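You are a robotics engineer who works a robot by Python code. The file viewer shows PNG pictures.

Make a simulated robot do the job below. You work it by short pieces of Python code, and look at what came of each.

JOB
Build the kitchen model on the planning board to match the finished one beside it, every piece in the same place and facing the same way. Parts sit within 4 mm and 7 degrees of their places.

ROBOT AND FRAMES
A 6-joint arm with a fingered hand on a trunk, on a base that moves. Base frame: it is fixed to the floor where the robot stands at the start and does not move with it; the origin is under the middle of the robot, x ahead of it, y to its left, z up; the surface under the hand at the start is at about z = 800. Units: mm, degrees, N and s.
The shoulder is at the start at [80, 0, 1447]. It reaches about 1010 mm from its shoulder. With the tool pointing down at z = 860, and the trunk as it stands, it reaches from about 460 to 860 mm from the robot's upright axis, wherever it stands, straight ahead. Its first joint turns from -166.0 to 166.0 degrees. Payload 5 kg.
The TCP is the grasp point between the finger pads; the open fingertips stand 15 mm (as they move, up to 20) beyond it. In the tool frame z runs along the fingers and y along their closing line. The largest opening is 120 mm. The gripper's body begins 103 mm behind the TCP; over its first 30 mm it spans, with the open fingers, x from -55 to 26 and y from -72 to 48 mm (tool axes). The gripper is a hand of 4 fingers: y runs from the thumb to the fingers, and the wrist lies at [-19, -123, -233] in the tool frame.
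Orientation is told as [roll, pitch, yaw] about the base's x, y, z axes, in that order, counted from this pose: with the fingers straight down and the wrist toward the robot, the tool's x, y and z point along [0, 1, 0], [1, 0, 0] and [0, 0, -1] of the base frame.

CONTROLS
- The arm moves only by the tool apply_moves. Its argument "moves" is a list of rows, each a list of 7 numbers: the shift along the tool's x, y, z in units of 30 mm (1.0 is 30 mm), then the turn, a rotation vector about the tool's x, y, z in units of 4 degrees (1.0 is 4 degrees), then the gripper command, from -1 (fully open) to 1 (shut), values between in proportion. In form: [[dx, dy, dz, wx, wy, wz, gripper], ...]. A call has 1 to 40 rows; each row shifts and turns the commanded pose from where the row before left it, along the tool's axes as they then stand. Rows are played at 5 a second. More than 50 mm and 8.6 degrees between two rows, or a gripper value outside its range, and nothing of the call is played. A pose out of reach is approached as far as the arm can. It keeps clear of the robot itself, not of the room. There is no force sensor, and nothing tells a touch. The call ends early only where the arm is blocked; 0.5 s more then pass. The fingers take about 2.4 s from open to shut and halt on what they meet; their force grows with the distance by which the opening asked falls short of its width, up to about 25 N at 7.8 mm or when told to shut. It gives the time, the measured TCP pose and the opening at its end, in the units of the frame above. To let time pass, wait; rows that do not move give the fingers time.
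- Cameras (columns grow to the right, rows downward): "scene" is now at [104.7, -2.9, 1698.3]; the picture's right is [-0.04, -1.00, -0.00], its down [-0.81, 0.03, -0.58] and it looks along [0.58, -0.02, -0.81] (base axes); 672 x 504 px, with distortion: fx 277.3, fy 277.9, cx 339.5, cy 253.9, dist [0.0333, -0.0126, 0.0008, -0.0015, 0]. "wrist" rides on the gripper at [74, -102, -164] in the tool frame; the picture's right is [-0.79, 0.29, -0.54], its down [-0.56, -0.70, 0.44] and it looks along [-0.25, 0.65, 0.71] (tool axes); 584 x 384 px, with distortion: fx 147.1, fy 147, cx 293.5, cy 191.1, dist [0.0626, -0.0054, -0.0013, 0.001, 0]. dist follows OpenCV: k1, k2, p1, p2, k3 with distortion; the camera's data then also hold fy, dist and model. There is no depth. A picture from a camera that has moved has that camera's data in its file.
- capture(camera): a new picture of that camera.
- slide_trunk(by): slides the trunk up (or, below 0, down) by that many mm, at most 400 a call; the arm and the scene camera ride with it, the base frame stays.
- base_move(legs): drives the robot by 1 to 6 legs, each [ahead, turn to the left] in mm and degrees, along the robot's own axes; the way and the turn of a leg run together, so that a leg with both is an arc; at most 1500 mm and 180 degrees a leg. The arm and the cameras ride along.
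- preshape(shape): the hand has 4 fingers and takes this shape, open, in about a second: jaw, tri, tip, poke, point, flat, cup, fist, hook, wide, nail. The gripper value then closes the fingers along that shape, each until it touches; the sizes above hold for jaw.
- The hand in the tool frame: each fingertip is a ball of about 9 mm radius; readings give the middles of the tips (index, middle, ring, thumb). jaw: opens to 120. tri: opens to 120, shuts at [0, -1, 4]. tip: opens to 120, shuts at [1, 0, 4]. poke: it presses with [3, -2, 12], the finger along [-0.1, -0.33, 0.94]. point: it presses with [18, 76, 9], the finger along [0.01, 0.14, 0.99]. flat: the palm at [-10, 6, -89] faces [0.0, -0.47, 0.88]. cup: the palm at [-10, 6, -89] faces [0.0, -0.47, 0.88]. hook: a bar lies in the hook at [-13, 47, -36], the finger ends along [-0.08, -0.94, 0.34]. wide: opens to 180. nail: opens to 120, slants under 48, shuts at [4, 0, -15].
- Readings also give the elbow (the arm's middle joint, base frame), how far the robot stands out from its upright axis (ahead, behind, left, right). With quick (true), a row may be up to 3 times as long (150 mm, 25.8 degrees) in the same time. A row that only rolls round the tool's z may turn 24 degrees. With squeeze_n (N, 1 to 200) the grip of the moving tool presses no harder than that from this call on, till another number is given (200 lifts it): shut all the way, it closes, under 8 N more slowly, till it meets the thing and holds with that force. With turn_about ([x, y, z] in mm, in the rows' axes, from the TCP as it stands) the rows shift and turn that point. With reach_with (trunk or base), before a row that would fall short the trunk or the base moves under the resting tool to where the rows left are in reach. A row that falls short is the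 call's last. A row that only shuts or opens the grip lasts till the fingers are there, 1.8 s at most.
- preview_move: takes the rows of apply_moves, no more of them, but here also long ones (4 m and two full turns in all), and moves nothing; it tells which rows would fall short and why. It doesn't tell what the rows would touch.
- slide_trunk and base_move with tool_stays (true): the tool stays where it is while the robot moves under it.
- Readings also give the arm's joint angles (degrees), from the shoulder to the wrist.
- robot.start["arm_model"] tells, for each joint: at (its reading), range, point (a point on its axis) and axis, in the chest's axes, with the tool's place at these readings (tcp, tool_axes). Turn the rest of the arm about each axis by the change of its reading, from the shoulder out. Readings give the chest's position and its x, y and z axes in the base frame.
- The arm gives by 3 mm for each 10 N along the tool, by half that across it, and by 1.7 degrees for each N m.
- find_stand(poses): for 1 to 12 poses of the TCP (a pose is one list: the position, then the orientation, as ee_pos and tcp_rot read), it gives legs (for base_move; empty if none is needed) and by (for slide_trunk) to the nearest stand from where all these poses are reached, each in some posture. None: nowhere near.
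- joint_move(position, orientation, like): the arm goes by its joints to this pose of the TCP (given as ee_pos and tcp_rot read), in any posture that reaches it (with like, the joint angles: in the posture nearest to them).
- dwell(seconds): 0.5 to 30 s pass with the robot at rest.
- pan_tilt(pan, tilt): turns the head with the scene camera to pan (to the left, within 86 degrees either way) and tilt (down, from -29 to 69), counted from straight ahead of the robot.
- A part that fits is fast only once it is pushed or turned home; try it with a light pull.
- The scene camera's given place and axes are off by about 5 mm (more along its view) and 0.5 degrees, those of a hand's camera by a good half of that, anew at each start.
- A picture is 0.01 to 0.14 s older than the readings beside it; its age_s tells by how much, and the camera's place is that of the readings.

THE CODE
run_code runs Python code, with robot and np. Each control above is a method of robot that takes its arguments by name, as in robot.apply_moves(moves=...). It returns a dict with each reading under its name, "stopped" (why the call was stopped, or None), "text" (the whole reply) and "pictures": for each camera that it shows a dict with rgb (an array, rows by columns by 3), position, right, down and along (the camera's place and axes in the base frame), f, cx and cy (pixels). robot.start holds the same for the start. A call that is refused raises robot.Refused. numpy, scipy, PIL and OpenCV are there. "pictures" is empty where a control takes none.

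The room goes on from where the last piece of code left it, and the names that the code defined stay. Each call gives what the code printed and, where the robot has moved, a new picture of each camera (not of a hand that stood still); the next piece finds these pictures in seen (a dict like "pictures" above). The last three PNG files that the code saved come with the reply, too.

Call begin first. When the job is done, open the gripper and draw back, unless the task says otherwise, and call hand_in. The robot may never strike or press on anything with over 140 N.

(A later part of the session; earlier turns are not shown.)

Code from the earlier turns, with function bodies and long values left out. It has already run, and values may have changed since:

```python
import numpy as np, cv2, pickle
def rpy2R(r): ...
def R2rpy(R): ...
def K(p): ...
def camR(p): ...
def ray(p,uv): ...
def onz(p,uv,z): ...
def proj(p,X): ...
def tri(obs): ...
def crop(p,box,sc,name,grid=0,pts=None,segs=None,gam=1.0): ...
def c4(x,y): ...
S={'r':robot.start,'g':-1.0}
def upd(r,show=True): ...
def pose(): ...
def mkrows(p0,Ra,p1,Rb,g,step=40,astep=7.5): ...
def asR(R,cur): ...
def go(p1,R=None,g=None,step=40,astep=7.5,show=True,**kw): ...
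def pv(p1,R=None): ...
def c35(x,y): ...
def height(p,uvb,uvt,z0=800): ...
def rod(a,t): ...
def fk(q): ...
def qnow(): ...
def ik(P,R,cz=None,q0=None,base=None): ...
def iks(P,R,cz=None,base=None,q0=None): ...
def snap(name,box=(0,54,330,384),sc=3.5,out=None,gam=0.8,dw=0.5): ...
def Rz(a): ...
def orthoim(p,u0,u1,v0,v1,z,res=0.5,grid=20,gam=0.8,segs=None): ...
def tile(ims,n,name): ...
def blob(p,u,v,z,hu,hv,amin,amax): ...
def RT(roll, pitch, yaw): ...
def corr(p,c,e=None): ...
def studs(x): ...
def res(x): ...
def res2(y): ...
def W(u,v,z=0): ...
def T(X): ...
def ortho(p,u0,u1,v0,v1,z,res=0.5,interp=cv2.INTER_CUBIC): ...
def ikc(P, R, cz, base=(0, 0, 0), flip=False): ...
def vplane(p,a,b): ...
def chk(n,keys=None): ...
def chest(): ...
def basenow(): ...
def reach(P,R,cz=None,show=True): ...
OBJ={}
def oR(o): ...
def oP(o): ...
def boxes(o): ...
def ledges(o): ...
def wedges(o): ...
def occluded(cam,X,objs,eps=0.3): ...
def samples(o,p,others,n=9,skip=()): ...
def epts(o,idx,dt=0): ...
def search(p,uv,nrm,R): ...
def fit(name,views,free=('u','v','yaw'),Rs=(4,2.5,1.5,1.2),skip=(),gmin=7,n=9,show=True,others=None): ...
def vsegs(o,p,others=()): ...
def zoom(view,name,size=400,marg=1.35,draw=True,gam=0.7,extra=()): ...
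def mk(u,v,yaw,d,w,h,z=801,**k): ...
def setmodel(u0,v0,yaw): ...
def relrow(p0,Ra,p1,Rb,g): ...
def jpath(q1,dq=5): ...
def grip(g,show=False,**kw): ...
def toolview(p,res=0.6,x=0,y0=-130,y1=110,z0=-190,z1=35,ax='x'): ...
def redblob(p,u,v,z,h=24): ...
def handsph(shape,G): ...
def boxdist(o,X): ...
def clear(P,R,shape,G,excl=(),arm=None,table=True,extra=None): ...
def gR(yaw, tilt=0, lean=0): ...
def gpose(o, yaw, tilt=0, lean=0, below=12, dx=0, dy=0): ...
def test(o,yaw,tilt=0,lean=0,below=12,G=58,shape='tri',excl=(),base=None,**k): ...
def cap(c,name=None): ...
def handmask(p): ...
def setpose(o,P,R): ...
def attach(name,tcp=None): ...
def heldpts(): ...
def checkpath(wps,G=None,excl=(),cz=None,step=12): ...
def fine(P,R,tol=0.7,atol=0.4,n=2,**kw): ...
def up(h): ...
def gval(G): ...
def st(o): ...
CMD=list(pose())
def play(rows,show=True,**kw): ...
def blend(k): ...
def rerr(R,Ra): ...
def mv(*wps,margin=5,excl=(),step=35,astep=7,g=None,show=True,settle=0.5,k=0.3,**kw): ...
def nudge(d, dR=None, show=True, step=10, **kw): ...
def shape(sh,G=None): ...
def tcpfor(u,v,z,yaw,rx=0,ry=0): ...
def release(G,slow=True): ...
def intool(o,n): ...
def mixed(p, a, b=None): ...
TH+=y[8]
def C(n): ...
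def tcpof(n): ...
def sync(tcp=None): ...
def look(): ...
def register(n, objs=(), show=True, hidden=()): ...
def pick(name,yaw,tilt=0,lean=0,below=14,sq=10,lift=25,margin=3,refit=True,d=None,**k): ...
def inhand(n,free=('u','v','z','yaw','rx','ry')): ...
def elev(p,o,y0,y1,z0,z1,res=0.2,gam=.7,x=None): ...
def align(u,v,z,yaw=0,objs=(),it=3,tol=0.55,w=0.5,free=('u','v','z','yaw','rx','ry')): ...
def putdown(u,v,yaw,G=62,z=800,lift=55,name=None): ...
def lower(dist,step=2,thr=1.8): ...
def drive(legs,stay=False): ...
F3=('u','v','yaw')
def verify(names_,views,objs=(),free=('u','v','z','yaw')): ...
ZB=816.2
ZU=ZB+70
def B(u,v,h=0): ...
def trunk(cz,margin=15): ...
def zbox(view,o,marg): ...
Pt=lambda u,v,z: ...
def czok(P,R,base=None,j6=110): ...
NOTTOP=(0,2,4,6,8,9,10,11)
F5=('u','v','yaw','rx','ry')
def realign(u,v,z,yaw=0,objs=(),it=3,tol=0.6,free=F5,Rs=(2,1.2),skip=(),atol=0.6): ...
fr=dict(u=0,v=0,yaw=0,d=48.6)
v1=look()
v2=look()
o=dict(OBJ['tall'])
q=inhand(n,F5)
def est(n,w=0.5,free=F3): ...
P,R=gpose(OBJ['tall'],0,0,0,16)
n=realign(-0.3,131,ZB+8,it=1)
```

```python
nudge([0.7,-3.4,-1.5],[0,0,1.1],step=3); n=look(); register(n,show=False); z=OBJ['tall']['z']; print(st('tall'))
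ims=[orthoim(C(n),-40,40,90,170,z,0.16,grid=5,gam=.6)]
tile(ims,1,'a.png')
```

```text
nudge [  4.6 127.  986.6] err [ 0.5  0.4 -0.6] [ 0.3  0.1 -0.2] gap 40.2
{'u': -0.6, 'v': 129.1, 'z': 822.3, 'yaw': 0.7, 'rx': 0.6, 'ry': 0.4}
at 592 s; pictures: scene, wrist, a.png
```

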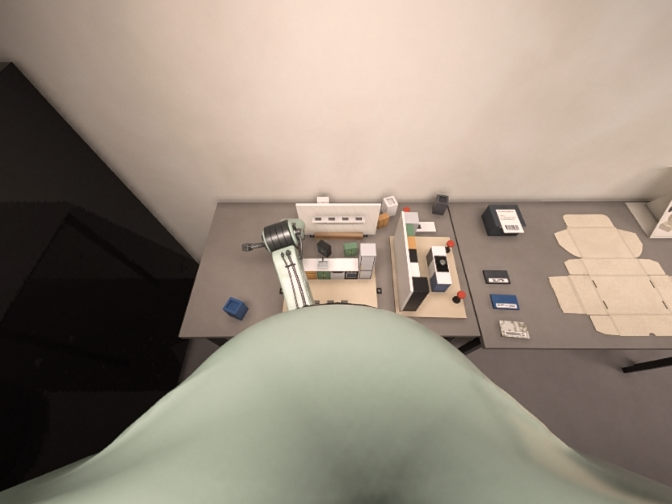

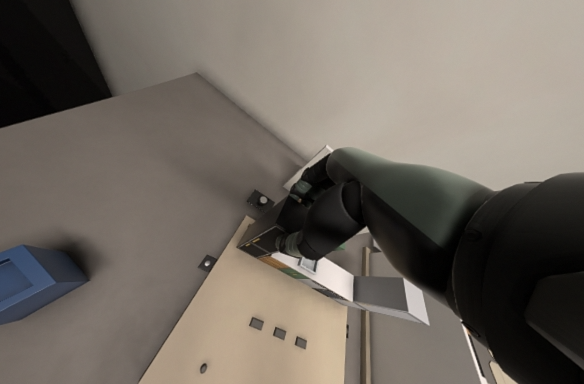

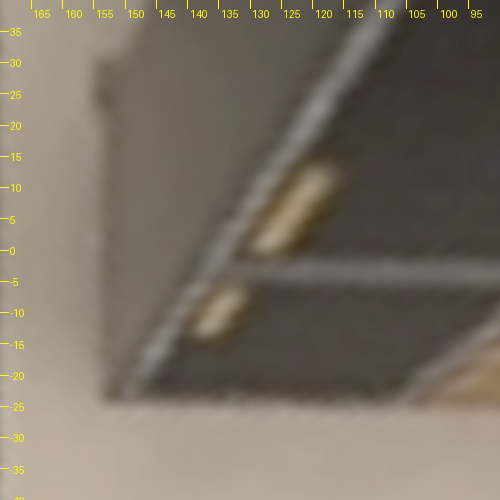

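```python
nudge([0.2,-1.4,0]); lag=lower(9,2,2.4); print(T(pose()[0]))
n=look(); register(n,show=False); print(st('tall')); orthoim(C(n),-40,40,90,170,ZB,0.16,grid=5,gam=.6).save('a.png')
```

```text
nudge [  3.2 125.  986.5] err [-1.1 -0.2 -0.7] [ 0.3  0.1 -0.2] gap 40.2
  lowered (travel, lag) [(-0.5, 1.5), (-3.3, 0.7), (-3.8, 2.2), (-4.6, 3.4)]
[  4.09360496 125.606816   981.9       ]
{'u': -0.3, 'v': 128.2, 'z': 816.5, 'yaw': 0.8, 'rx': 0.6, 'ry': 0.3}
at 597 s; pictures: scene, wrist, a.png
```

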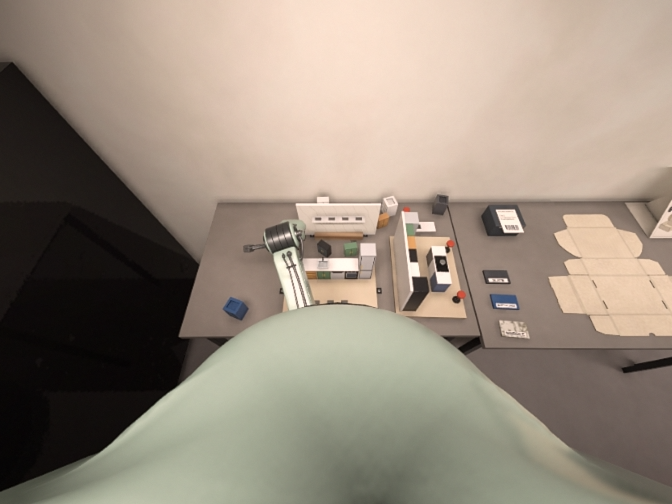

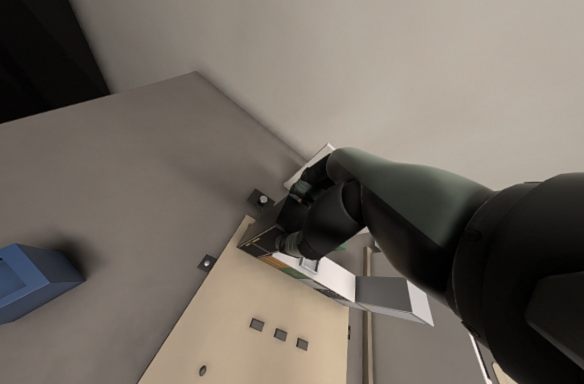

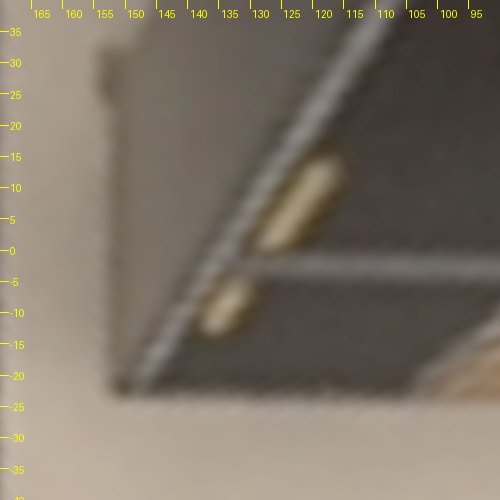

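```python
nudge([0,0,2.4],show=False); release(60); nudge([0,0,45],step=15,show=False); v1=look()
mv((W(20,80,1045),RT(0,0,0))); v2=look()
mv((W(20,-30,1045),RT(0,0,0))); v3=look()
mv((W(-20,-160,1045),RT(0,0,0))); v4=look()
OBJ['tall'].update(u=0,v=127.7,z=ZB,yaw=0,rx=0,ry=0)
for v in (v1,v2,v3,v4): register(v,['top'],show=False)
for k in ('tall','fridge'): fit(k,[v1,v2,v3,v4],('u','v','yaw','h'),Rs=(2,1.2),n=15,skip=NOTTOP); OBJ[k]['h']=177
tile([crop(C(v3),(0,60,330,384),2,None,gam=.6),crop(C(v4),(0,60,330,384),2,None,gam=.6)],2,'a.png')
mv((W(-60,150,1060),RT(0,0,0))); drive([[-55,0]])
```

```text
at [  20.3   79.2 1044.7] err [ 0.3 -0.8 -0.3] [-0.1  0.2 -0.2] gap 60.1 clr [(25.8, 'tall'), (105.5, 'wall')] j6 85
at [  19.7  -29.9 1044.5] err [-0.3  0.1 -0.5] [-0.1  0.2 -0.2] gap 60.1 clr [(48.1, 'tall'), (75.6, 'fridge')] j6 84
at [ -19.  -160.3 1045.6] err [ 1.  -0.3  0.6] [ 0.1 -0.  -0.2] gap 60.1 clr [(37.2, 'fridge'), (81.0, 'mwall')] j6 86
tall {'u': -0.8, 'v': 127.7, 'yaw': -0.3, 'h': 175.8} n 218 views 4 med 0.19
fridge {'u': -0.3, 'v': -127.5, 'yaw': -0.4, 'h': 176.4} n 216 views 4 med 0.14
at [ -61.2  150.  1058.6] err [-1.2  0.  -1.4] [0.2 0.  0.2] gap 60.1 clr [(38.5, 'fridge'), (49.6, 'tall')] j6 91
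base [-634.  -33. 1538.] 0.1 None tcp [-114.  150. 1059.]
at 611 s; pictures: scene, wrist, a.png
```

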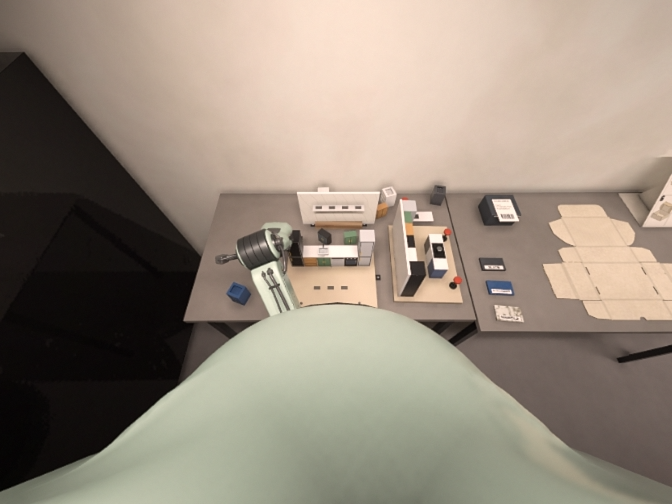

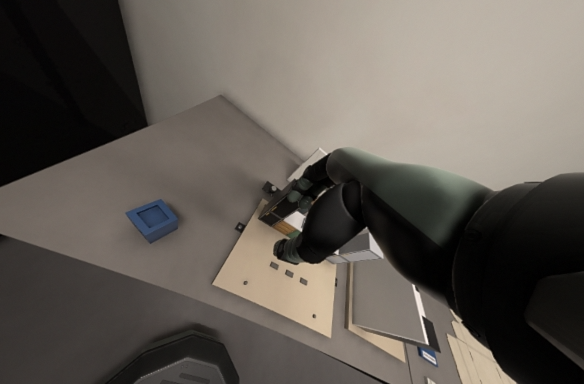

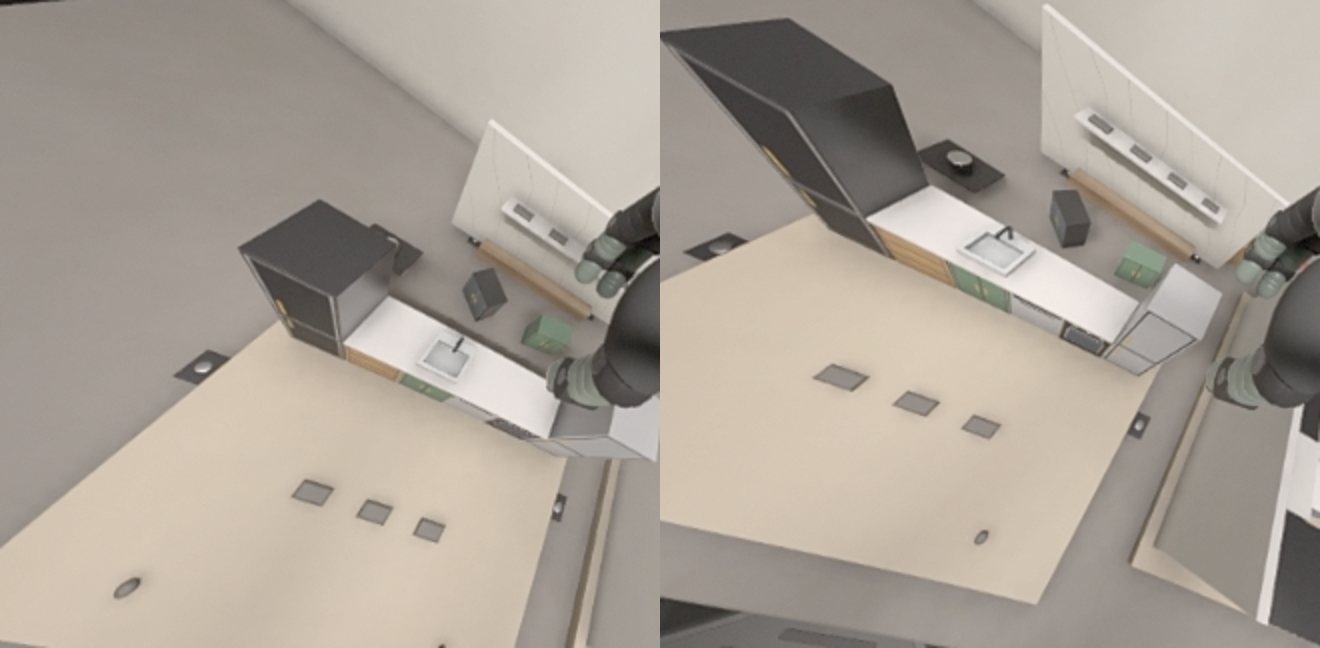

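```python
def seatunit(name,u,v,objs=(),side=0):
    P,R=tcpfor(u,v+side,ZB+9,0); mv((P+up(75),R)); mv(P,margin=1,step=15)
    n,e=align(u,v,ZB+6.5,0,objs=objs,free=F3,tol=0.6)
    z0=e['z']; p0=pose()[0][2]; lag=lower(10,2,2.4); zf=z0+pose()[0][2]-p0
    n=look(); register(n,objs,show=False); print('  bottom z by travel',round(zf,1),'model',st(name)); return lag,n
def letgo(lag,G=60,h=45):
    nudge([0,0,max(0,lag-0.8)],show=False); release(G); nudge([0,0,h],step=15,show=False); return look()
P,R=gpose(OBJ['bisl'],0,0,0,14)
mv((P+up(120),R),P+up(50)); trunk(1480)
n0=look(); a=zoom(n0,'bisl',450,1.6,draw=False)
n=pick('bisl',0)
mv(CMD[0]+up(70))
lag,n=seatunit('bisl',-115,51)
tile([a,zoom(n,'bisl',450,2)],2,'a.png')
```

```text
at [-146.6  328.4  909.7] err [-1.   0.  -0.8] [0. 0. 0.] gap 60.1 clr [(29.1, 'bisl'), (63.6, 'tall')] j6 94
bisl {'u': -144.3, 'v': 327.8, 'yaw': -21.8} n 140 views 1 med 0.09
at [-143.2  328.3  860.8] err [0.2 0.9 0.3] [0.  0.  0.1] gap 60.1 clr [(4.5, 'bisl'), (46.0, 'table')] j6 91
bisl {'u': -145.5, 'v': 328.7, 'yaw': -21.0} n 80 views 1 med 0.13
gap 43.4 tips [[11.0, 28.5, 3.5], [-10.9, 28.1, 4.4], [-32.5, -7.1, -73.5], [-0.1, -34.5, 2.8]] in tool [-0.8 -2.3  4.5]
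nudge [-143.1  327.8  885.8] err [0.2 0.1 0.2] [0.  0.  0.1] gap 43.4
held model {'u': -145.5, 'v': 328.0, 'z': 824.8, 'yaw': -21.0, 'rx': 0.1, 'ry': -0.0} free fit {'u': -145.0, 'v': 328.6, 'z': 823.2, 'yaw': -20.6, 'rx': 1.3, 'ry': 0.5}
at [-142.8  328.3  954.7] err [ 0.6  0.7 -0.9] [ 0.  -0.2  0.2] gap 43.4 clr [(39.2, 'table'), (128.2, 'board')] j6 98
at [-111.2   51.2  959.7] err [ 1.5 -0.6 -1. ] [-0.1  0.1 -0.1] gap 43.4 clr [(24.8, 'tall'), (56.8, 'sink')] j6 97
at [-112.6   51.8  886. ] err [ 0.  -0.   0.3] [-0.1  0.1 -0.1] gap 43.1 clr [(9.0, 'board'), (23.4, 'sink')] j6 79
  est {'u': -115.4, 'v': 50.2, 'z': 824.9, 'yaw': -0.6, 'rx': -0.1, 'ry': 0.1} fit-model [-0.2, -0.1, 0.0, -1.6, 0.0, 0.0]
  est {'u': -115.2, 'v': 51.1, 'z': 822.3, 'yaw': -0.1, 'rx': -0.1, 'ry': 0.0} fit-model [-0.2, -0.1, 0.0, -1.5, 0.0, 0.0]
  lowered (travel, lag) [(-2.0, 0.0), (-3.9, 0.1), (-5.9, 0.1), (-8.6, -0.6), (-8.9, 1.1)]
  bottom z by travel 813.4 model {'u': -115.1, 'v': 51.1, 'z': 814.7, 'yaw': 0.4, 'rx': -0.1, 'ry': -0.0}
at 634 s; pictures: scene, wrist, a.png
```

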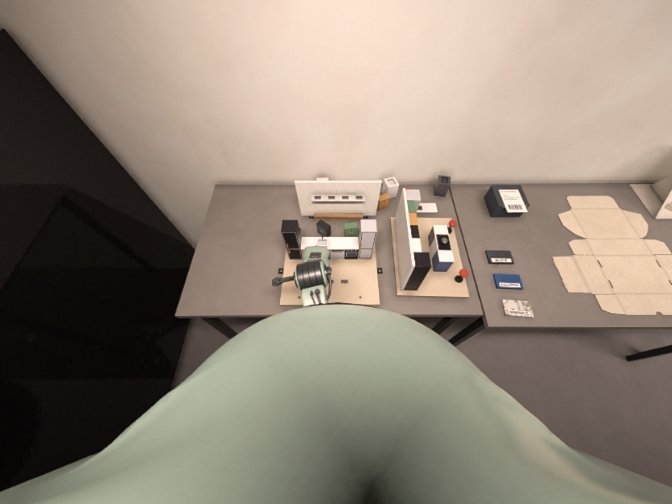

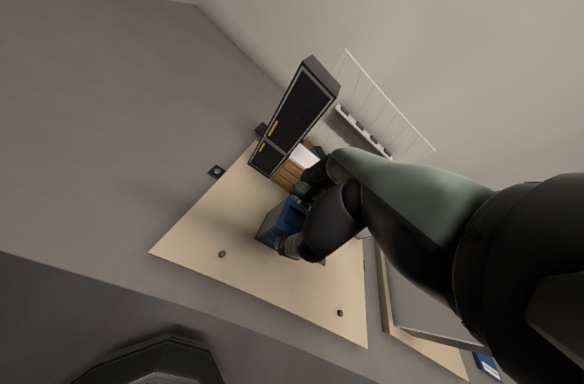

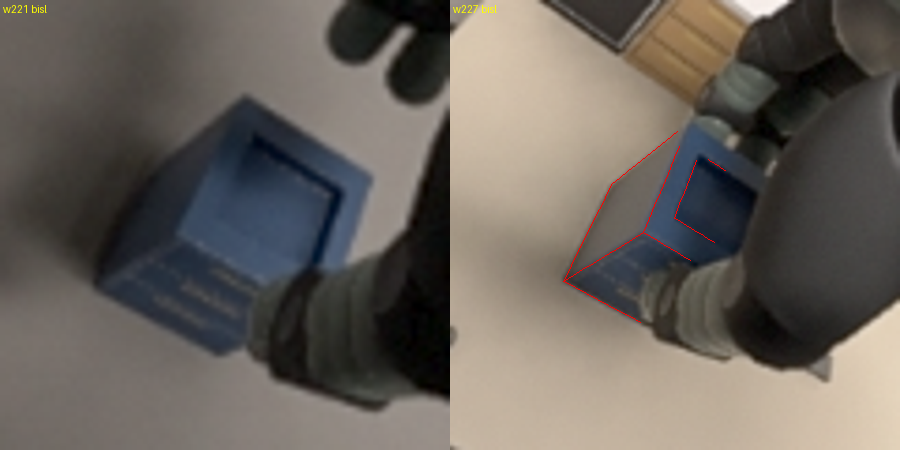

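```python
v1=letgo(lag); mv((W(-110,-10,940),RT(0,0,0))); v2=look(); verify(['bisl'],[v1,v2]); OBJ['bisl']['z']=ZB
for b in [B(-390,-60,-10)]:
    for a in [(0,-22,0),(0,-28,0),(0,-35,0),(180,27,0),(-90,0,-25),(-90,-20,-20)]: test('disl',*a,base=b,G=56,below=10)
    for a in [(0,10,0),(0,5,0)]: test('wisl',*a,base=b)
    for a,dy in [((0,0,0),-45),((0,15,0),-10),((0,20,0),0),((0,25,0),0),((0,30,0),0),((0,0,15),0)]: print(dy,end=' '); test('itop',*a,below=-1,G=60,base=b,dy=dy)
```

```text
at [-110.6   -9.1  940.9] err [-0.6  0.9  0.9] [-0.1 -0.2  0.1] gap 60.1 clr [(28.4, 'bisl'), (30.2, 'sink')] j6 77
bisl {'u': -115.7, 'v': 51.6, 'z': 815.3, 'yaw': 0.4} n 257 views 2 med 0.11
disl (0, -22, 0) tri clear [(10.4, 'room'), (45.9, 'table'), (73.9, 'itop')] cz (1200, 1200)
disl (0, -28, 0) tri clear [(16.3, 'room'), (44.9, 'table'), (73.7, 'itop')] cz (1250, 1250)
disl (0, -35, 0) tri clear [(17.0, 'room'), (43.8, 'table'), (73.8, 'itop')] cz (1300, 1300)
disl (180, 27, 0) tri clear [(12.1, 'room'), (37.7, 'mfridge'), (45.1, 'table')] cz (1450, 1500)
disl (-90, 0, -25) tri clear [(-6.1, 'room'), (33.9, 'table'), (37.3, 'mfridge')] cz (1450, 1500)
disl (-90, -20, -20) tri clear [(-13.1, 'room'), (6.5, 'mfridge'), (36.9, 'table')] cz (1550, 1550)
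wisl (0, 10, 0) tri clear [(14.3, 'st2'), (20.5, 'room'), (24.8, 'wall')] cz (1450, 1550)
wisl (0, 5, 0) tri clear [(7.5, 'room'), (15.1, 'st2'), (29.6, 'ocab')] cz (1450, 1550)
-45 itop (0, 0, 0) tri clear [(0.4, 'table'), (2.4, 'mboard'), (2.7, 'mfridge')] cz (1450, 1550)
-10 itop (0, 15, 0) tri clear [(-2.4, 'table'), (1.6, 'mboard'), (14.4, 'mfridge')] cz (1450, 1500)
0 itop (0, 20, 0) tri clear [(-3.3, 'table'), (1.2, 'mboard'), (13.3, 'st2')] cz (1450, 1500)
0 itop (0, 25, 0) tri clear [(-4.2, 'table'), (1.1, 'mboard'), (13.6, 'st2')] cz (1450, 1450)
0 itop (0, 30, 0) tri clear [(-5.0, 'table'), (0.9, 'mboard'), (14.0, 'st2')] cz (1450, 1450)
0 itop (0, 0, 15) tri clear [(-9.7, 'table'), (-1.0, 'mfridge'), (9.3, 'mboard')] cz (1450, 1550)
at 640 s; pictures: scene, wrist
```

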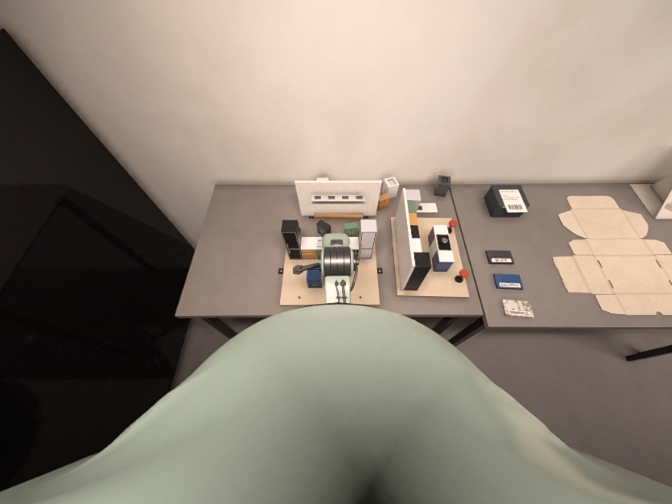

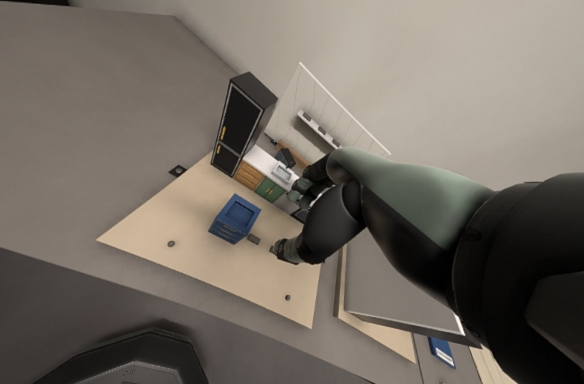

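```python
b=B(-420,-33)
test('wisl',0,10,0,base=b); test('disl',180,27,0,base=b,G=56,below=10); test('itop',0,16,0,below=-1,G=60,base=b,dy=-5)
mv(W(-100,-10,1080)); trunk(1540)
drive([[214,0]])
P,R=gpose(OBJ['wisl'],0,10,0,14)
mv((W(220,-150,1070),RT(0,0,-25)),(W(290,-251,1030),gR(TH-60,10)),(P+up(110),R)); trunk(1480)
mv(P+up(40),step=20)
n=look(); fit('wisl',[n],Rs=(2.5,1.5,1.2),n=13); zoom(n,'wisl',450,2.5).save('a.png')
```

```text
wisl (0, 10, 0) tri clear [(14.3, 'st2'), (20.5, 'room'), (24.8, 'wall')] cz (1450, 1550)
disl (180, 27, 0) tri clear [(12.1, 'room'), (37.7, 'mfridge'), (45.1, 'table')] cz (1400, 1450)
itop (0, 16, 0) tri clear [(-2.6, 'table'), (1.4, 'mboard'), (12.6, 'mfridge')] cz (1400, 1450)
at [-100.6  -11.4 1078.6] err [-0.6 -1.4 -1.4] [-0.1 -0.1  0.1] gap 60.1 clr [(49.1, 'sink'), (60.9, 'bisl')] j6 102
base [-424.  -32. 1538.] 0.2 None tcp [ 110.   -9. 1078.]
at [ 311.4 -251.7  969.8] err [ 0.1 -0.4 -0.6] [-0.1  0.2 -0.2] gap 60.1 clr [(20.2, 'room'), (44.4, 'wall')] j6 91
at [ 310.7 -249.8  900.1] err [-0.6  1.5 -0.3] [ 0. -0. -0.] gap 60.1 clr [(18.5, 'wisl'), (20.3, 'room')] j6 76
wisl {'u': 312.5, 'v': -251.1, 'yaw': -72.3} n 114 views 1 med 0.1
at 654 s; pictures: scene, wrist, a.png
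```

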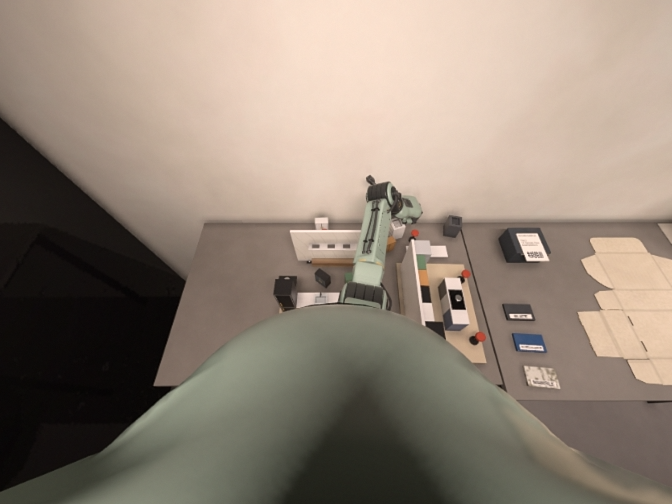

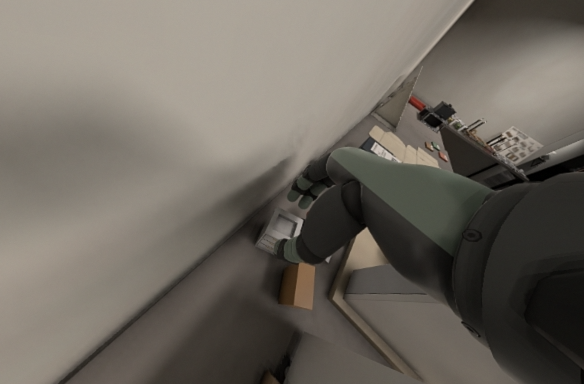

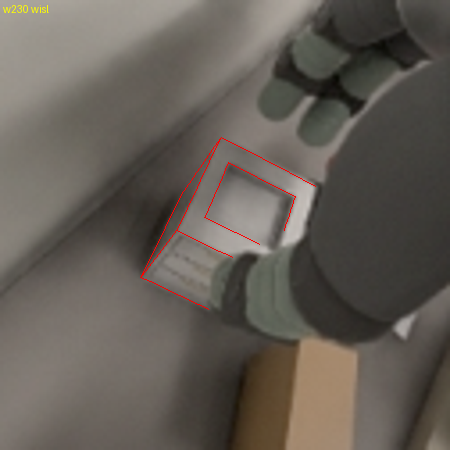

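```python
n=pick('wisl',0,10,0,14,refit=False)
mv(tcpfor(305,-251,900,-72),step=20); trunk(1545)
mv(tcpfor(280,-230,1025,-50),tcpfor(130,-20,1025,0),astep=5)
drive([[-210,0]])
mv(tcpfor(-115,-3,960,0)); trunk(1480)
lag,n=seatunit('wisl',-115,0,objs=['bisl','top'],side=-3)
zoom(n,'wisl',450,2.5).save('a.png')
```

```text
at [ 312.1 -250.8  860.3] err [ 0.   1.5 -0.1] [ 0.2 -0.3  0.1] gap 60.1 clr [(4.6, 'wisl'), (13.8, 'st2')] j6 66
wisl {'u': 312.2, 'v': -250.6, 'yaw': -71.9} n 86 views 1 med 0.11
gap 43.6 tips [[11.2, 30.8, 5.1], [-10.4, 30.3, 3.3], [-33.0, -5.3, -75.4], [-0.2, -33.1, 2.4]] in tool [-0.2 -0.1  4. ]
nudge [ 310.9 -252.3  885.3] err [-1.2 -0.4 -0.1] [ 0.1 -0.2  0.1] gap 43.1
held model {'u': 312.0, 'v': -252.5, 'z': 825.7, 'yaw': -71.9, 'rx': 0.0, 'ry': -0.0} free fit {'u': 311.2, 'v': -250.7, 'z': 830.3, 'yaw': -71.7, 'rx': -0.8, 'ry': -0.4}
at [ 304.1 -251.7  960.8] err [-0.5 -0.4  0.9] [ 0.1 -0.   0.1] gap 43.1 clr [(15.8, 'ocab'), (23.5, 'room')] j6 77
at [ 130.5  -19.7 1083.7] err [ 0.4  0.9 -1.2] [ 0.2  0.1 -0.3] gap 42.3 clr [(22.1, 'wall'), (30.8, 'room')] j6 91
base [-634.  -34. 1540.] 0.2 None tcp [ -80.  -20. 1084.]
at [-113.1   -4.2 1019.2] err [ 1.8 -0.7 -0.7] [ 0.2  0.  -0.3] gap 42.3 clr [(73.9, 'bisl'), (74.5, 'fridge')] j6 89
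at [-115.8   -4.   960.3] err [-1.  -0.4  0.2] [-0.3  0.1  0.1] gap 42.3 clr [(14.7, 'bisl'), (60.4, 'sink')] j6 87
at [-114.    -2.6  885.6] err [0.8 0.9 0.5] [-0.2  0.1  0.1] gap 42.6 clr [(4.5, 'bisl'), (8.9, 'board')] j6 77
  est {'u': -115.9, 'v': -3.4, 'z': 825.5, 'yaw': 0.1, 'rx': -0.3, 'ry': 0.2} fit-model [-0.8, -0.0, 0.0, -0.1, 0.0, 0.0]
  est {'u': -114.9, 'v': -0.5, 'z': 823.5, 'yaw': 0.0, 'rx': -0.3, 'ry': 0.1} fit-model [-0.9, -0.0, 0.0, -0.4, 0.0, 0.0]
  lowered (travel, lag) [(-3.5, -1.5), (-5.5, -1.5), (-6.5, -0.5), (-9.5, -1.5), (-9.8, 0.2)]
  bottom z by travel 813.7 model {'u': -113.5, 'v': -0.2, 'z': 814.8, 'yaw': 0.2, 'rx': -0.4, 'ry': 0.0}
at 683 s; pictures: scene, wrist, a.png
```

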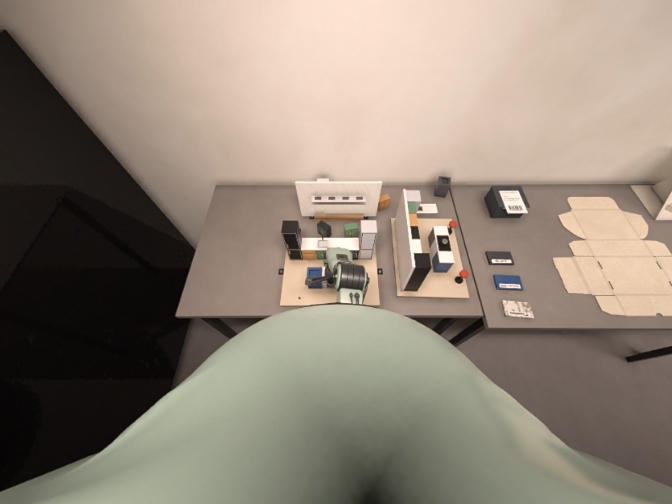

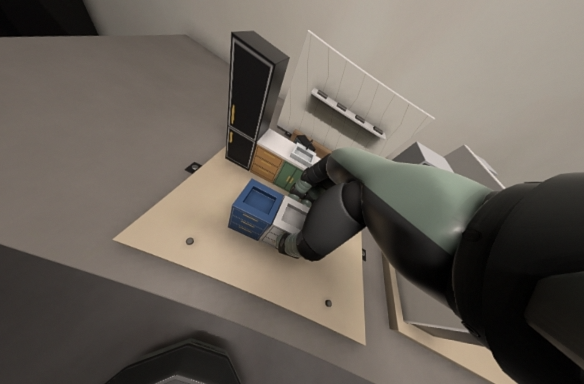

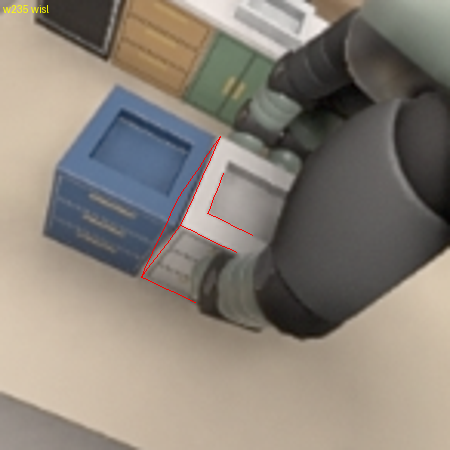

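```python
v1=letgo(lag); mv((W(-110,-60,945),RT(0,0,0))); v2=look(); verify(['wisl','bisl'],[v1,v2],['top'])
for k in ('wisl','bisl'): OBJ[k]['z']=ZB
b=B(-424,-33)
for uv in [(120,300),(200,250)]:
  for yw in (100,110):
    sp=dict(OBJ['disl'],u=uv[0],v=uv[1],yaw=yw); print(uv,yw); test(sp,180,27,0,10,excl=('disl',),base=b); test(sp,0,-12,0,14,excl=('disl',),base=b)
mv(W(-100,-60,1080)); trunk(1540); grip(gval(57))
drive([[210,0]])
P,R=gpose(OBJ['disl'],180,27,0,12)
mv((W(220,-330,1070),RT(0,0,-35)),(W(280,-470,1020),gR(TH-75,20)),(P+up(110),R)); trunk(1430)
mv(P+up(35),step=20)
n=look(); fit('disl',[n],Rs=(2.5,1.5,1.2),n=13); zoom(n,'disl',450,2.5,gam=.5).save('a.png')
```

```text
at [-111.6  -60.7  945.8] err [-1.6 -0.7  0.8] [0.  0.  0.4] gap 59.5 clr [(25.7, 'wisl'), (26.5, 'fridge')] j6 78
wisl {'u': -114.9, 'v': 0.4, 'z': 816.5, 'yaw': -0.2} n 274 views 2 med 0.09
bisl {'u': -116.2, 'v': 51.4, 'z': 816.0, 'yaw': -0.1} n 302 views 2 med 0.12
(120, 300) 100
 (180, 27, 0) tri clear [(45.1, 'table'), (70.9, 'hob'), (85.9, 'tall')] cz (1400, 1550)
 (0, -12, 0) tri clear [(11.7, 'tall'), (43.7, 'table'), (72.8, 'wall')] cz (1450, 1550)
(120, 300) 110
 (180, 27, 0) tri clear [(45.1, 'table'), (70.9, 'hob'), (75.8, 'tall')] cz (1350, 1550)
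 (0, -12, 0) tri clear [(15.5, 'tall'), (43.7, 'table'), (67.6, 'wall')] cz (1450, 1550)
(200, 250) 100
 (180, 27, 0) tri clear [(45.1, 'table'), (46.8, 'wall'), (74.2, 'hob')] cz (1300, 1550)
 (0, -12, 0) tri clear [(21.4, 'wall'), (43.7, 'table'), (68.4, 'tall')] cz (1400, 1550)
(200, 250) 110
 (180, 27, 0) tri clear [(44.9, 'wall'), (45.1, 'table'), (75.2, 'hob')] cz (1350, 1550)
 (0, -12, 0) tri clear [(14.1, 'wall'), (43.7, 'table'), (87.5, 'room')] cz (1400, 1550)
at [ -99.4  -60.5 1080.1] err [ 0.6 -0.5  0.1] [0.  0.  0.3] gap 59.5 clr [(26.8, 'fridge'), (64.2, 'wisl')] j6 102
base [-424.  -32. 1537.] 0.1 None tcp [ 110.  -59. 1079.]
at [ 319.6 -473.2  972.5] err [-0.  -0.5  0.5] [-0.2  0.1 -0.2] gap 56.7 clr [(12.1, 'room'), (58.4, 'wall')] j6 92
at [ 319.5 -471.5  897.6] err [-0.2  1.2  0.6] [0. 0. 0.] gap 56.7 clr [(11.7, 'room'), (12.7, 'disl')] j6 66
disl {'u': 321.2, 'v': -473.8, 'yaw': 78.0} n 74 views 1 med 0.09
at 706 s; pictures: scene, wrist, a.png
```

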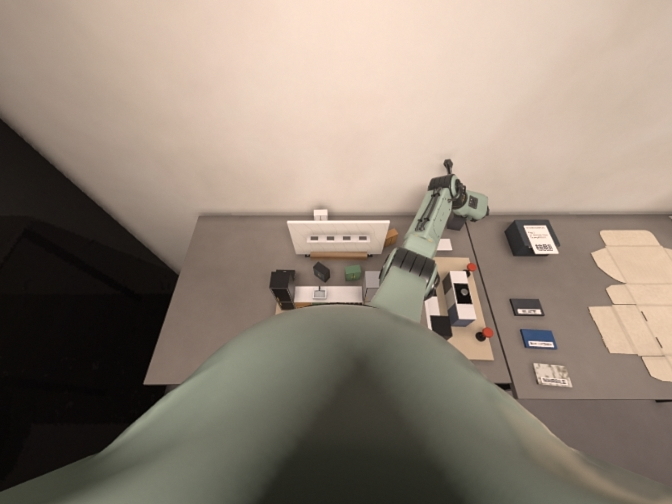

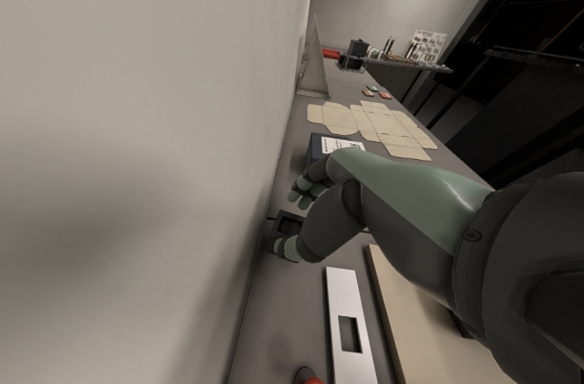

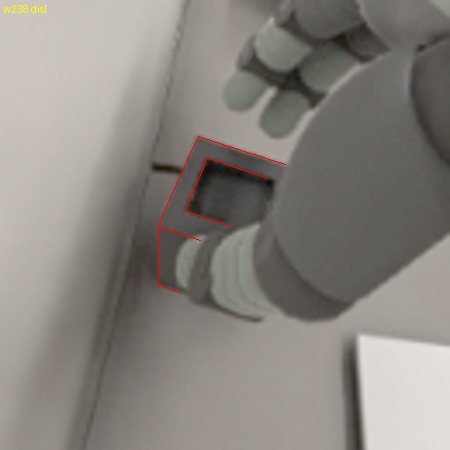

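```python
n=pick('disl',180,27,0,12,refit=False,margin=2,d=[-4,0,25])
mv(tcpfor(305,-470,900,80),step=20); trunk(1530)
mv(tcpfor(270,-430,1025,105),tcpfor(230,-100,1025,125),tcpfor(200,300,1025,125),tcpfor(170,320,850,105),astep=5)
trunk(1480)
n=putdown(170,320,105)
P,R=gpose(OBJ['disl'],0,-12,0,14)
mv((P+up(80),RT(0,0,-20)),(P+up(80),RT(0,0,40)),(P+up(55),R))
n0=look(); a=zoom(n0,'disl',450,2,gam=.5,draw=False); a.save('a.png')
```

```text
at [ 318.9 -474.4  862. ] err [-0.  -0.1 -0. ] [-0.  -0.   0.3] gap 56.7 clr [(2.8, 'disl'), (12.5, 'room')] j6 53
disl {'u': 321.6, 'v': -475.5, 'yaw': 77.9} n 55 views 1 med 0.09
gap 42.7 tips [[11.4, 30.0, 4.5], [-10.8, 30.2, 5.5], [-33.1, -7.3, -73.8], [-0.8, -32.6, 3.1]] in tool [0.9 1.1 4.8]
nudge [ 316.7 -474.7  886.5] err [ 1.8 -0.4 -0.5] [-0.   0.   0.2] gap 42.2
held model {'u': 317.9, 'v': -475.9, 'z': 824.3, 'yaw': 77.9, 'rx': -0.0, 'ry': -0.1} free fit {'u': 317.5, 'v': -473.9, 'z': 824.8, 'yaw': 77.9, 'rx': 0.7, 'ry': -1.3}
at [ 302.9 -468.3  962.9] err [0.7 0.2 1. ] [ 0.  -0.1 -0.2] gap 42.2 clr [(18.5, 'room'), (37.1, 'table')] j6 67
at [164.4 320.9 911.1] err [-2.5  0.6 -0.8] [0.  0.  0.2] gap 42.9 clr [(22.1, 'wall'), (32.6, 'room')] j6 95
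  est {'u': 168.9, 'v': 320.3, 'z': 806.4, 'yaw': 105.1, 'rx': 0.1, 'ry': 0.0} fit-model [-0.2, 0.6, 0.0, -0.2, 0.0, 0.0]
  lowered (travel, lag) [(-3.1, -0.9), (-3.5, 0.9), (-5.8, 0.8), (-7.0, 1.8)]
disl {'u': 170.7, 'v': 321.0, 'yaw': 104.6} n 71 views 1 med 0.07
at [169.5 319.8 915.9] err [-0.3 -0.9  0.5] [-0.2 -0.4 -0.3] gap 62.0 clr [(31.9, 'disl'), (84.8, 'tall')] j6 94
at 743 s; pictures: scene, wrist, a.png
```

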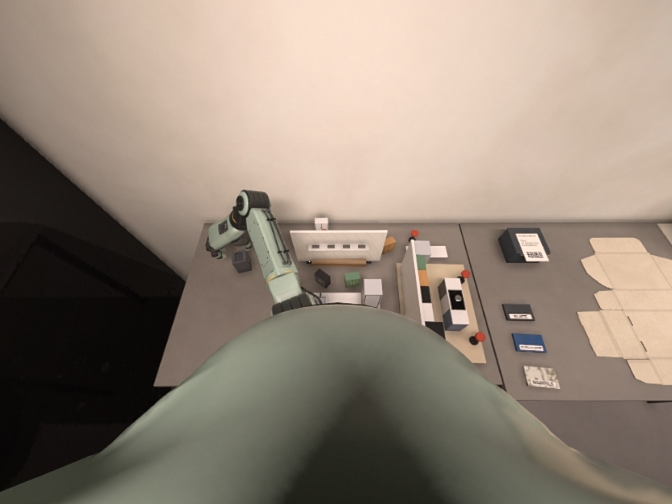

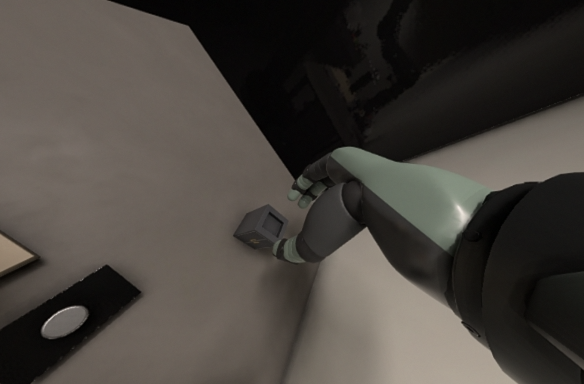

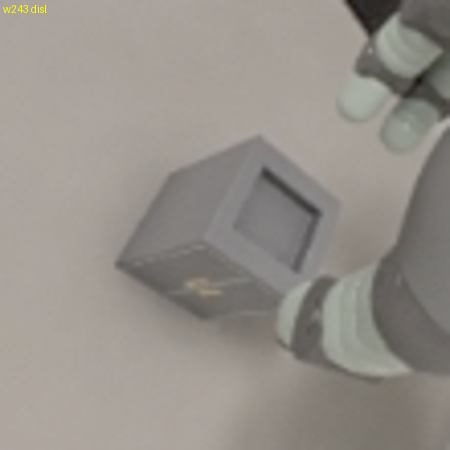

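```python
n=pick('disl',0,-12,0,14)
mv(tcpfor(150,320,900,80)); trunk(1530)
mv(tcpfor(120,300,1020,30),tcpfor(110,200,1020,0),astep=5)
drive([[-210,0]])
mv(tcpfor(-115,-54,960,0)); trunk(1480)
lag,n=seatunit('disl',-115,-51,objs=['bisl','wisl','top'],side=-3)
zoom(n,'disl',450,2.5,gam=.5).save('a.png')
```

```text
disl {'u': 169.1, 'v': 320.4, 'yaw': 104.2} n 156 views 1 med 0.07
at [168.5 320.4 861.3] err [ 0.5 -0.7  0.9] [-0.2 -0.4  0.1] gap 62.0 clr [(5.5, 'disl'), (43.7, 'table')] j6 80
disl {'u': 169.7, 'v': 319.4, 'yaw': 102.7} n 80 views 1 med 0.08
gap 41.7 tips [[11.2, 29.6, 6.1], [-11.6, 28.2, 4.7], [-33.3, -6.9, -74.1], [1.0, -32.1, 4.1]] in tool [-0.4 -1.4  5. ]
nudge [167.8 319.9 884.2] err [-0.3 -1.  -1.5] [-0.1  0.2  0.1] gap 41.2
held model {'u': 170.1, 'v': 319.1, 'z': 824.0, 'yaw': 102.7, 'rx': 0.4, 'ry': -0.1} free fit {'u': 170.6, 'v': 321.1, 'z': 820.7, 'yaw': 103.6, 'rx': 1.1, 'ry': 0.6}
at [148.  321.4 959.3] err [-0.8 -0.2 -1.5] [ 0.1 -0.  -0.2] gap 41.1 clr [(36.0, 'table'), (68.1, 'tall')] j6 79
at [ 111.5  200.7 1081.7] err [ 0.1 -0.8  0.9] [-0. -0. -0.] gap 40.1 clr [(71.1, 'wall'), (71.7, 'tall')] j6 99
base [-634.  -35. 1530.] 0.1 None tcp [ -99.  202. 1082.]
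at [-113.   -53.1 1021.1] err [ 0.7 -0.5  0.3] [-0. -0. -0.] gap 39.8 clr [(56.3, 'tall'), (61.7, 'fridge')] j6 99
at [-114.2  -51.6  961.3] err [-0.5  0.9  0.3] [ 0.1 -0.  -0. ] gap 40.6 clr [(14.7, 'wisl'), (46.9, 'fridge')] j6 88
at [-112.8  -52.2  886.5] err [0.9 0.3 0.5] [-0. -0. -0.] gap 40.6 clr [(3.7, 'wisl'), (9.0, 'board')] j6 78
  est {'u': -114.4, 'v': -54.4, 'z': 825.4, 'yaw': 0.0, 'rx': -0.0, 'ry': -0.0} fit-model [-0.0, -0.4, 0.0, 0.2, 0.0, 0.0]
  est {'u': -114.5, 'v': -50.0, 'z': 822.9, 'yaw': 0.3, 'rx': -0.0, 'ry': 0.0} fit-model [-0.1, 2.4, 0.0, 1.4, 0.0, 0.0]
  est {'u': -115.0, 'v': -50.2, 'z': 822.7, 'yaw': 0.4, 'rx': -0.0, 'ry': -0.1} fit-model [0.4, 2.3, 0.0, 0.9, 0.0, 0.0]
  est {'u': -114.9, 'v': -53.1, 'z': 822.3, 'yaw': -0.3, 'rx': -0.1, 'ry': -0.0} fit-model [0.5, -1.4, 0.0, -0.4, 0.0, 0.0]
  lowered (travel, lag) [(-3.3, -1.3), (-5.9, -1.9), (-7.8, -1.8), (-8.1, -0.1), (-9.2, 0.8)]
  bottom z by travel 813.1 model {'u': -115.4, 'v': -52.2, 'z': 814.5, 'yaw': -0.1, 'rx': -0.0, 'ry': -0.1}
at 776 s; pictures: scene, wrist, a.png
```

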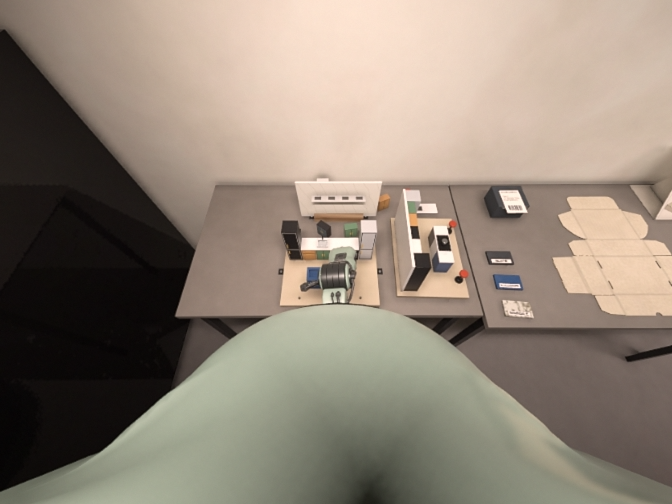

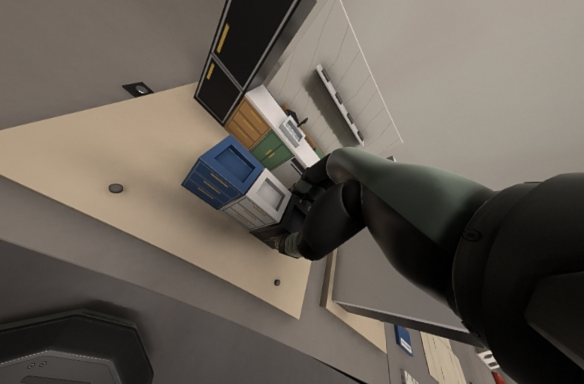

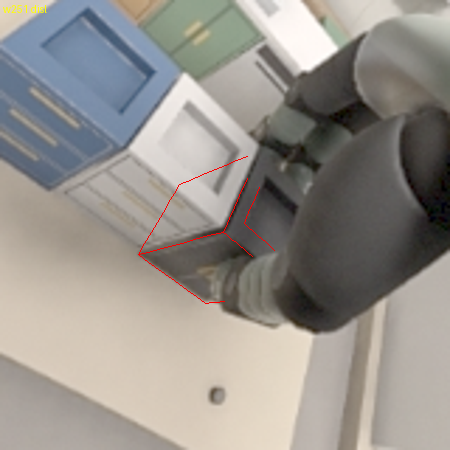

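```python
v1=letgo(lag); mv((W(-120,-100,945),RT(0,0,0))); v2=look(); mv((W(-80,-30,1020),RT(0,0,0))); v3=look()
OBJ['disl'].update(u=-115,v=-51.3,yaw=0,z=ZB)
verify(['disl','wisl','bisl'],[v1,v2,v3],['top'])
for k in ('wisl','bisl','disl'): OBJ[k]['z']=ZB
orthoim(C(v3),-160,-70,-100,100,ZU,0.22,grid=10,gam=.6).save('a.png')
OBJ['itop'].update(z=804.6,h=4.8,d=50,w=152,hole=25,holew=32,hy=0)
b=B(-424,-33)
test('itop',0,0,0,below=-1,G=58,base=b,dy=-58); test(dict(OBJ['itop'],u=240,v=-425),0,0,0,below=-1,G=60,base=b,excl=('itop',))
```

```text
at [-120.6  -99.4  946.7] err [-0.6  0.6  1.7] [-0.   0.3  0.4] gap 59.5 clr [(18.3, 'fridge'), (28.5, 'disl')] j6 79
at [ -78.8  -30.1 1020.8] err [ 1.2 -0.1  0.8] [-0.2  0.2 -0.3] gap 59.5 clr [(13.5, 'fridge'), (58.8, 'disl')] j6 90
disl {'u': -115.4, 'v': -50.9, 'z': 815.4, 'yaw': -1.1} n 410 views 3 med 0.24
wisl {'u': -114.8, 'v': 0.3, 'z': 816.2, 'yaw': -0.1} n 530 views 3 med 0.11
bisl {'u': -115.9, 'v': 51.3, 'z': 815.8, 'yaw': 0.3} n 454 views 3 med 0.17
itop (0, 0, 0) tri clear [(0.4, 'table'), (3.5, 'mboard'), (15.7, 'mfridge')] cz (1400, 1450)
 (0, 0, 0) tri clear [(0.4, 'table'), (14.9, 'mboard'), (17.3, 'mfridge')] cz (1400, 1450)
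at 784 s; pictures: scene, wrist, a.png
```

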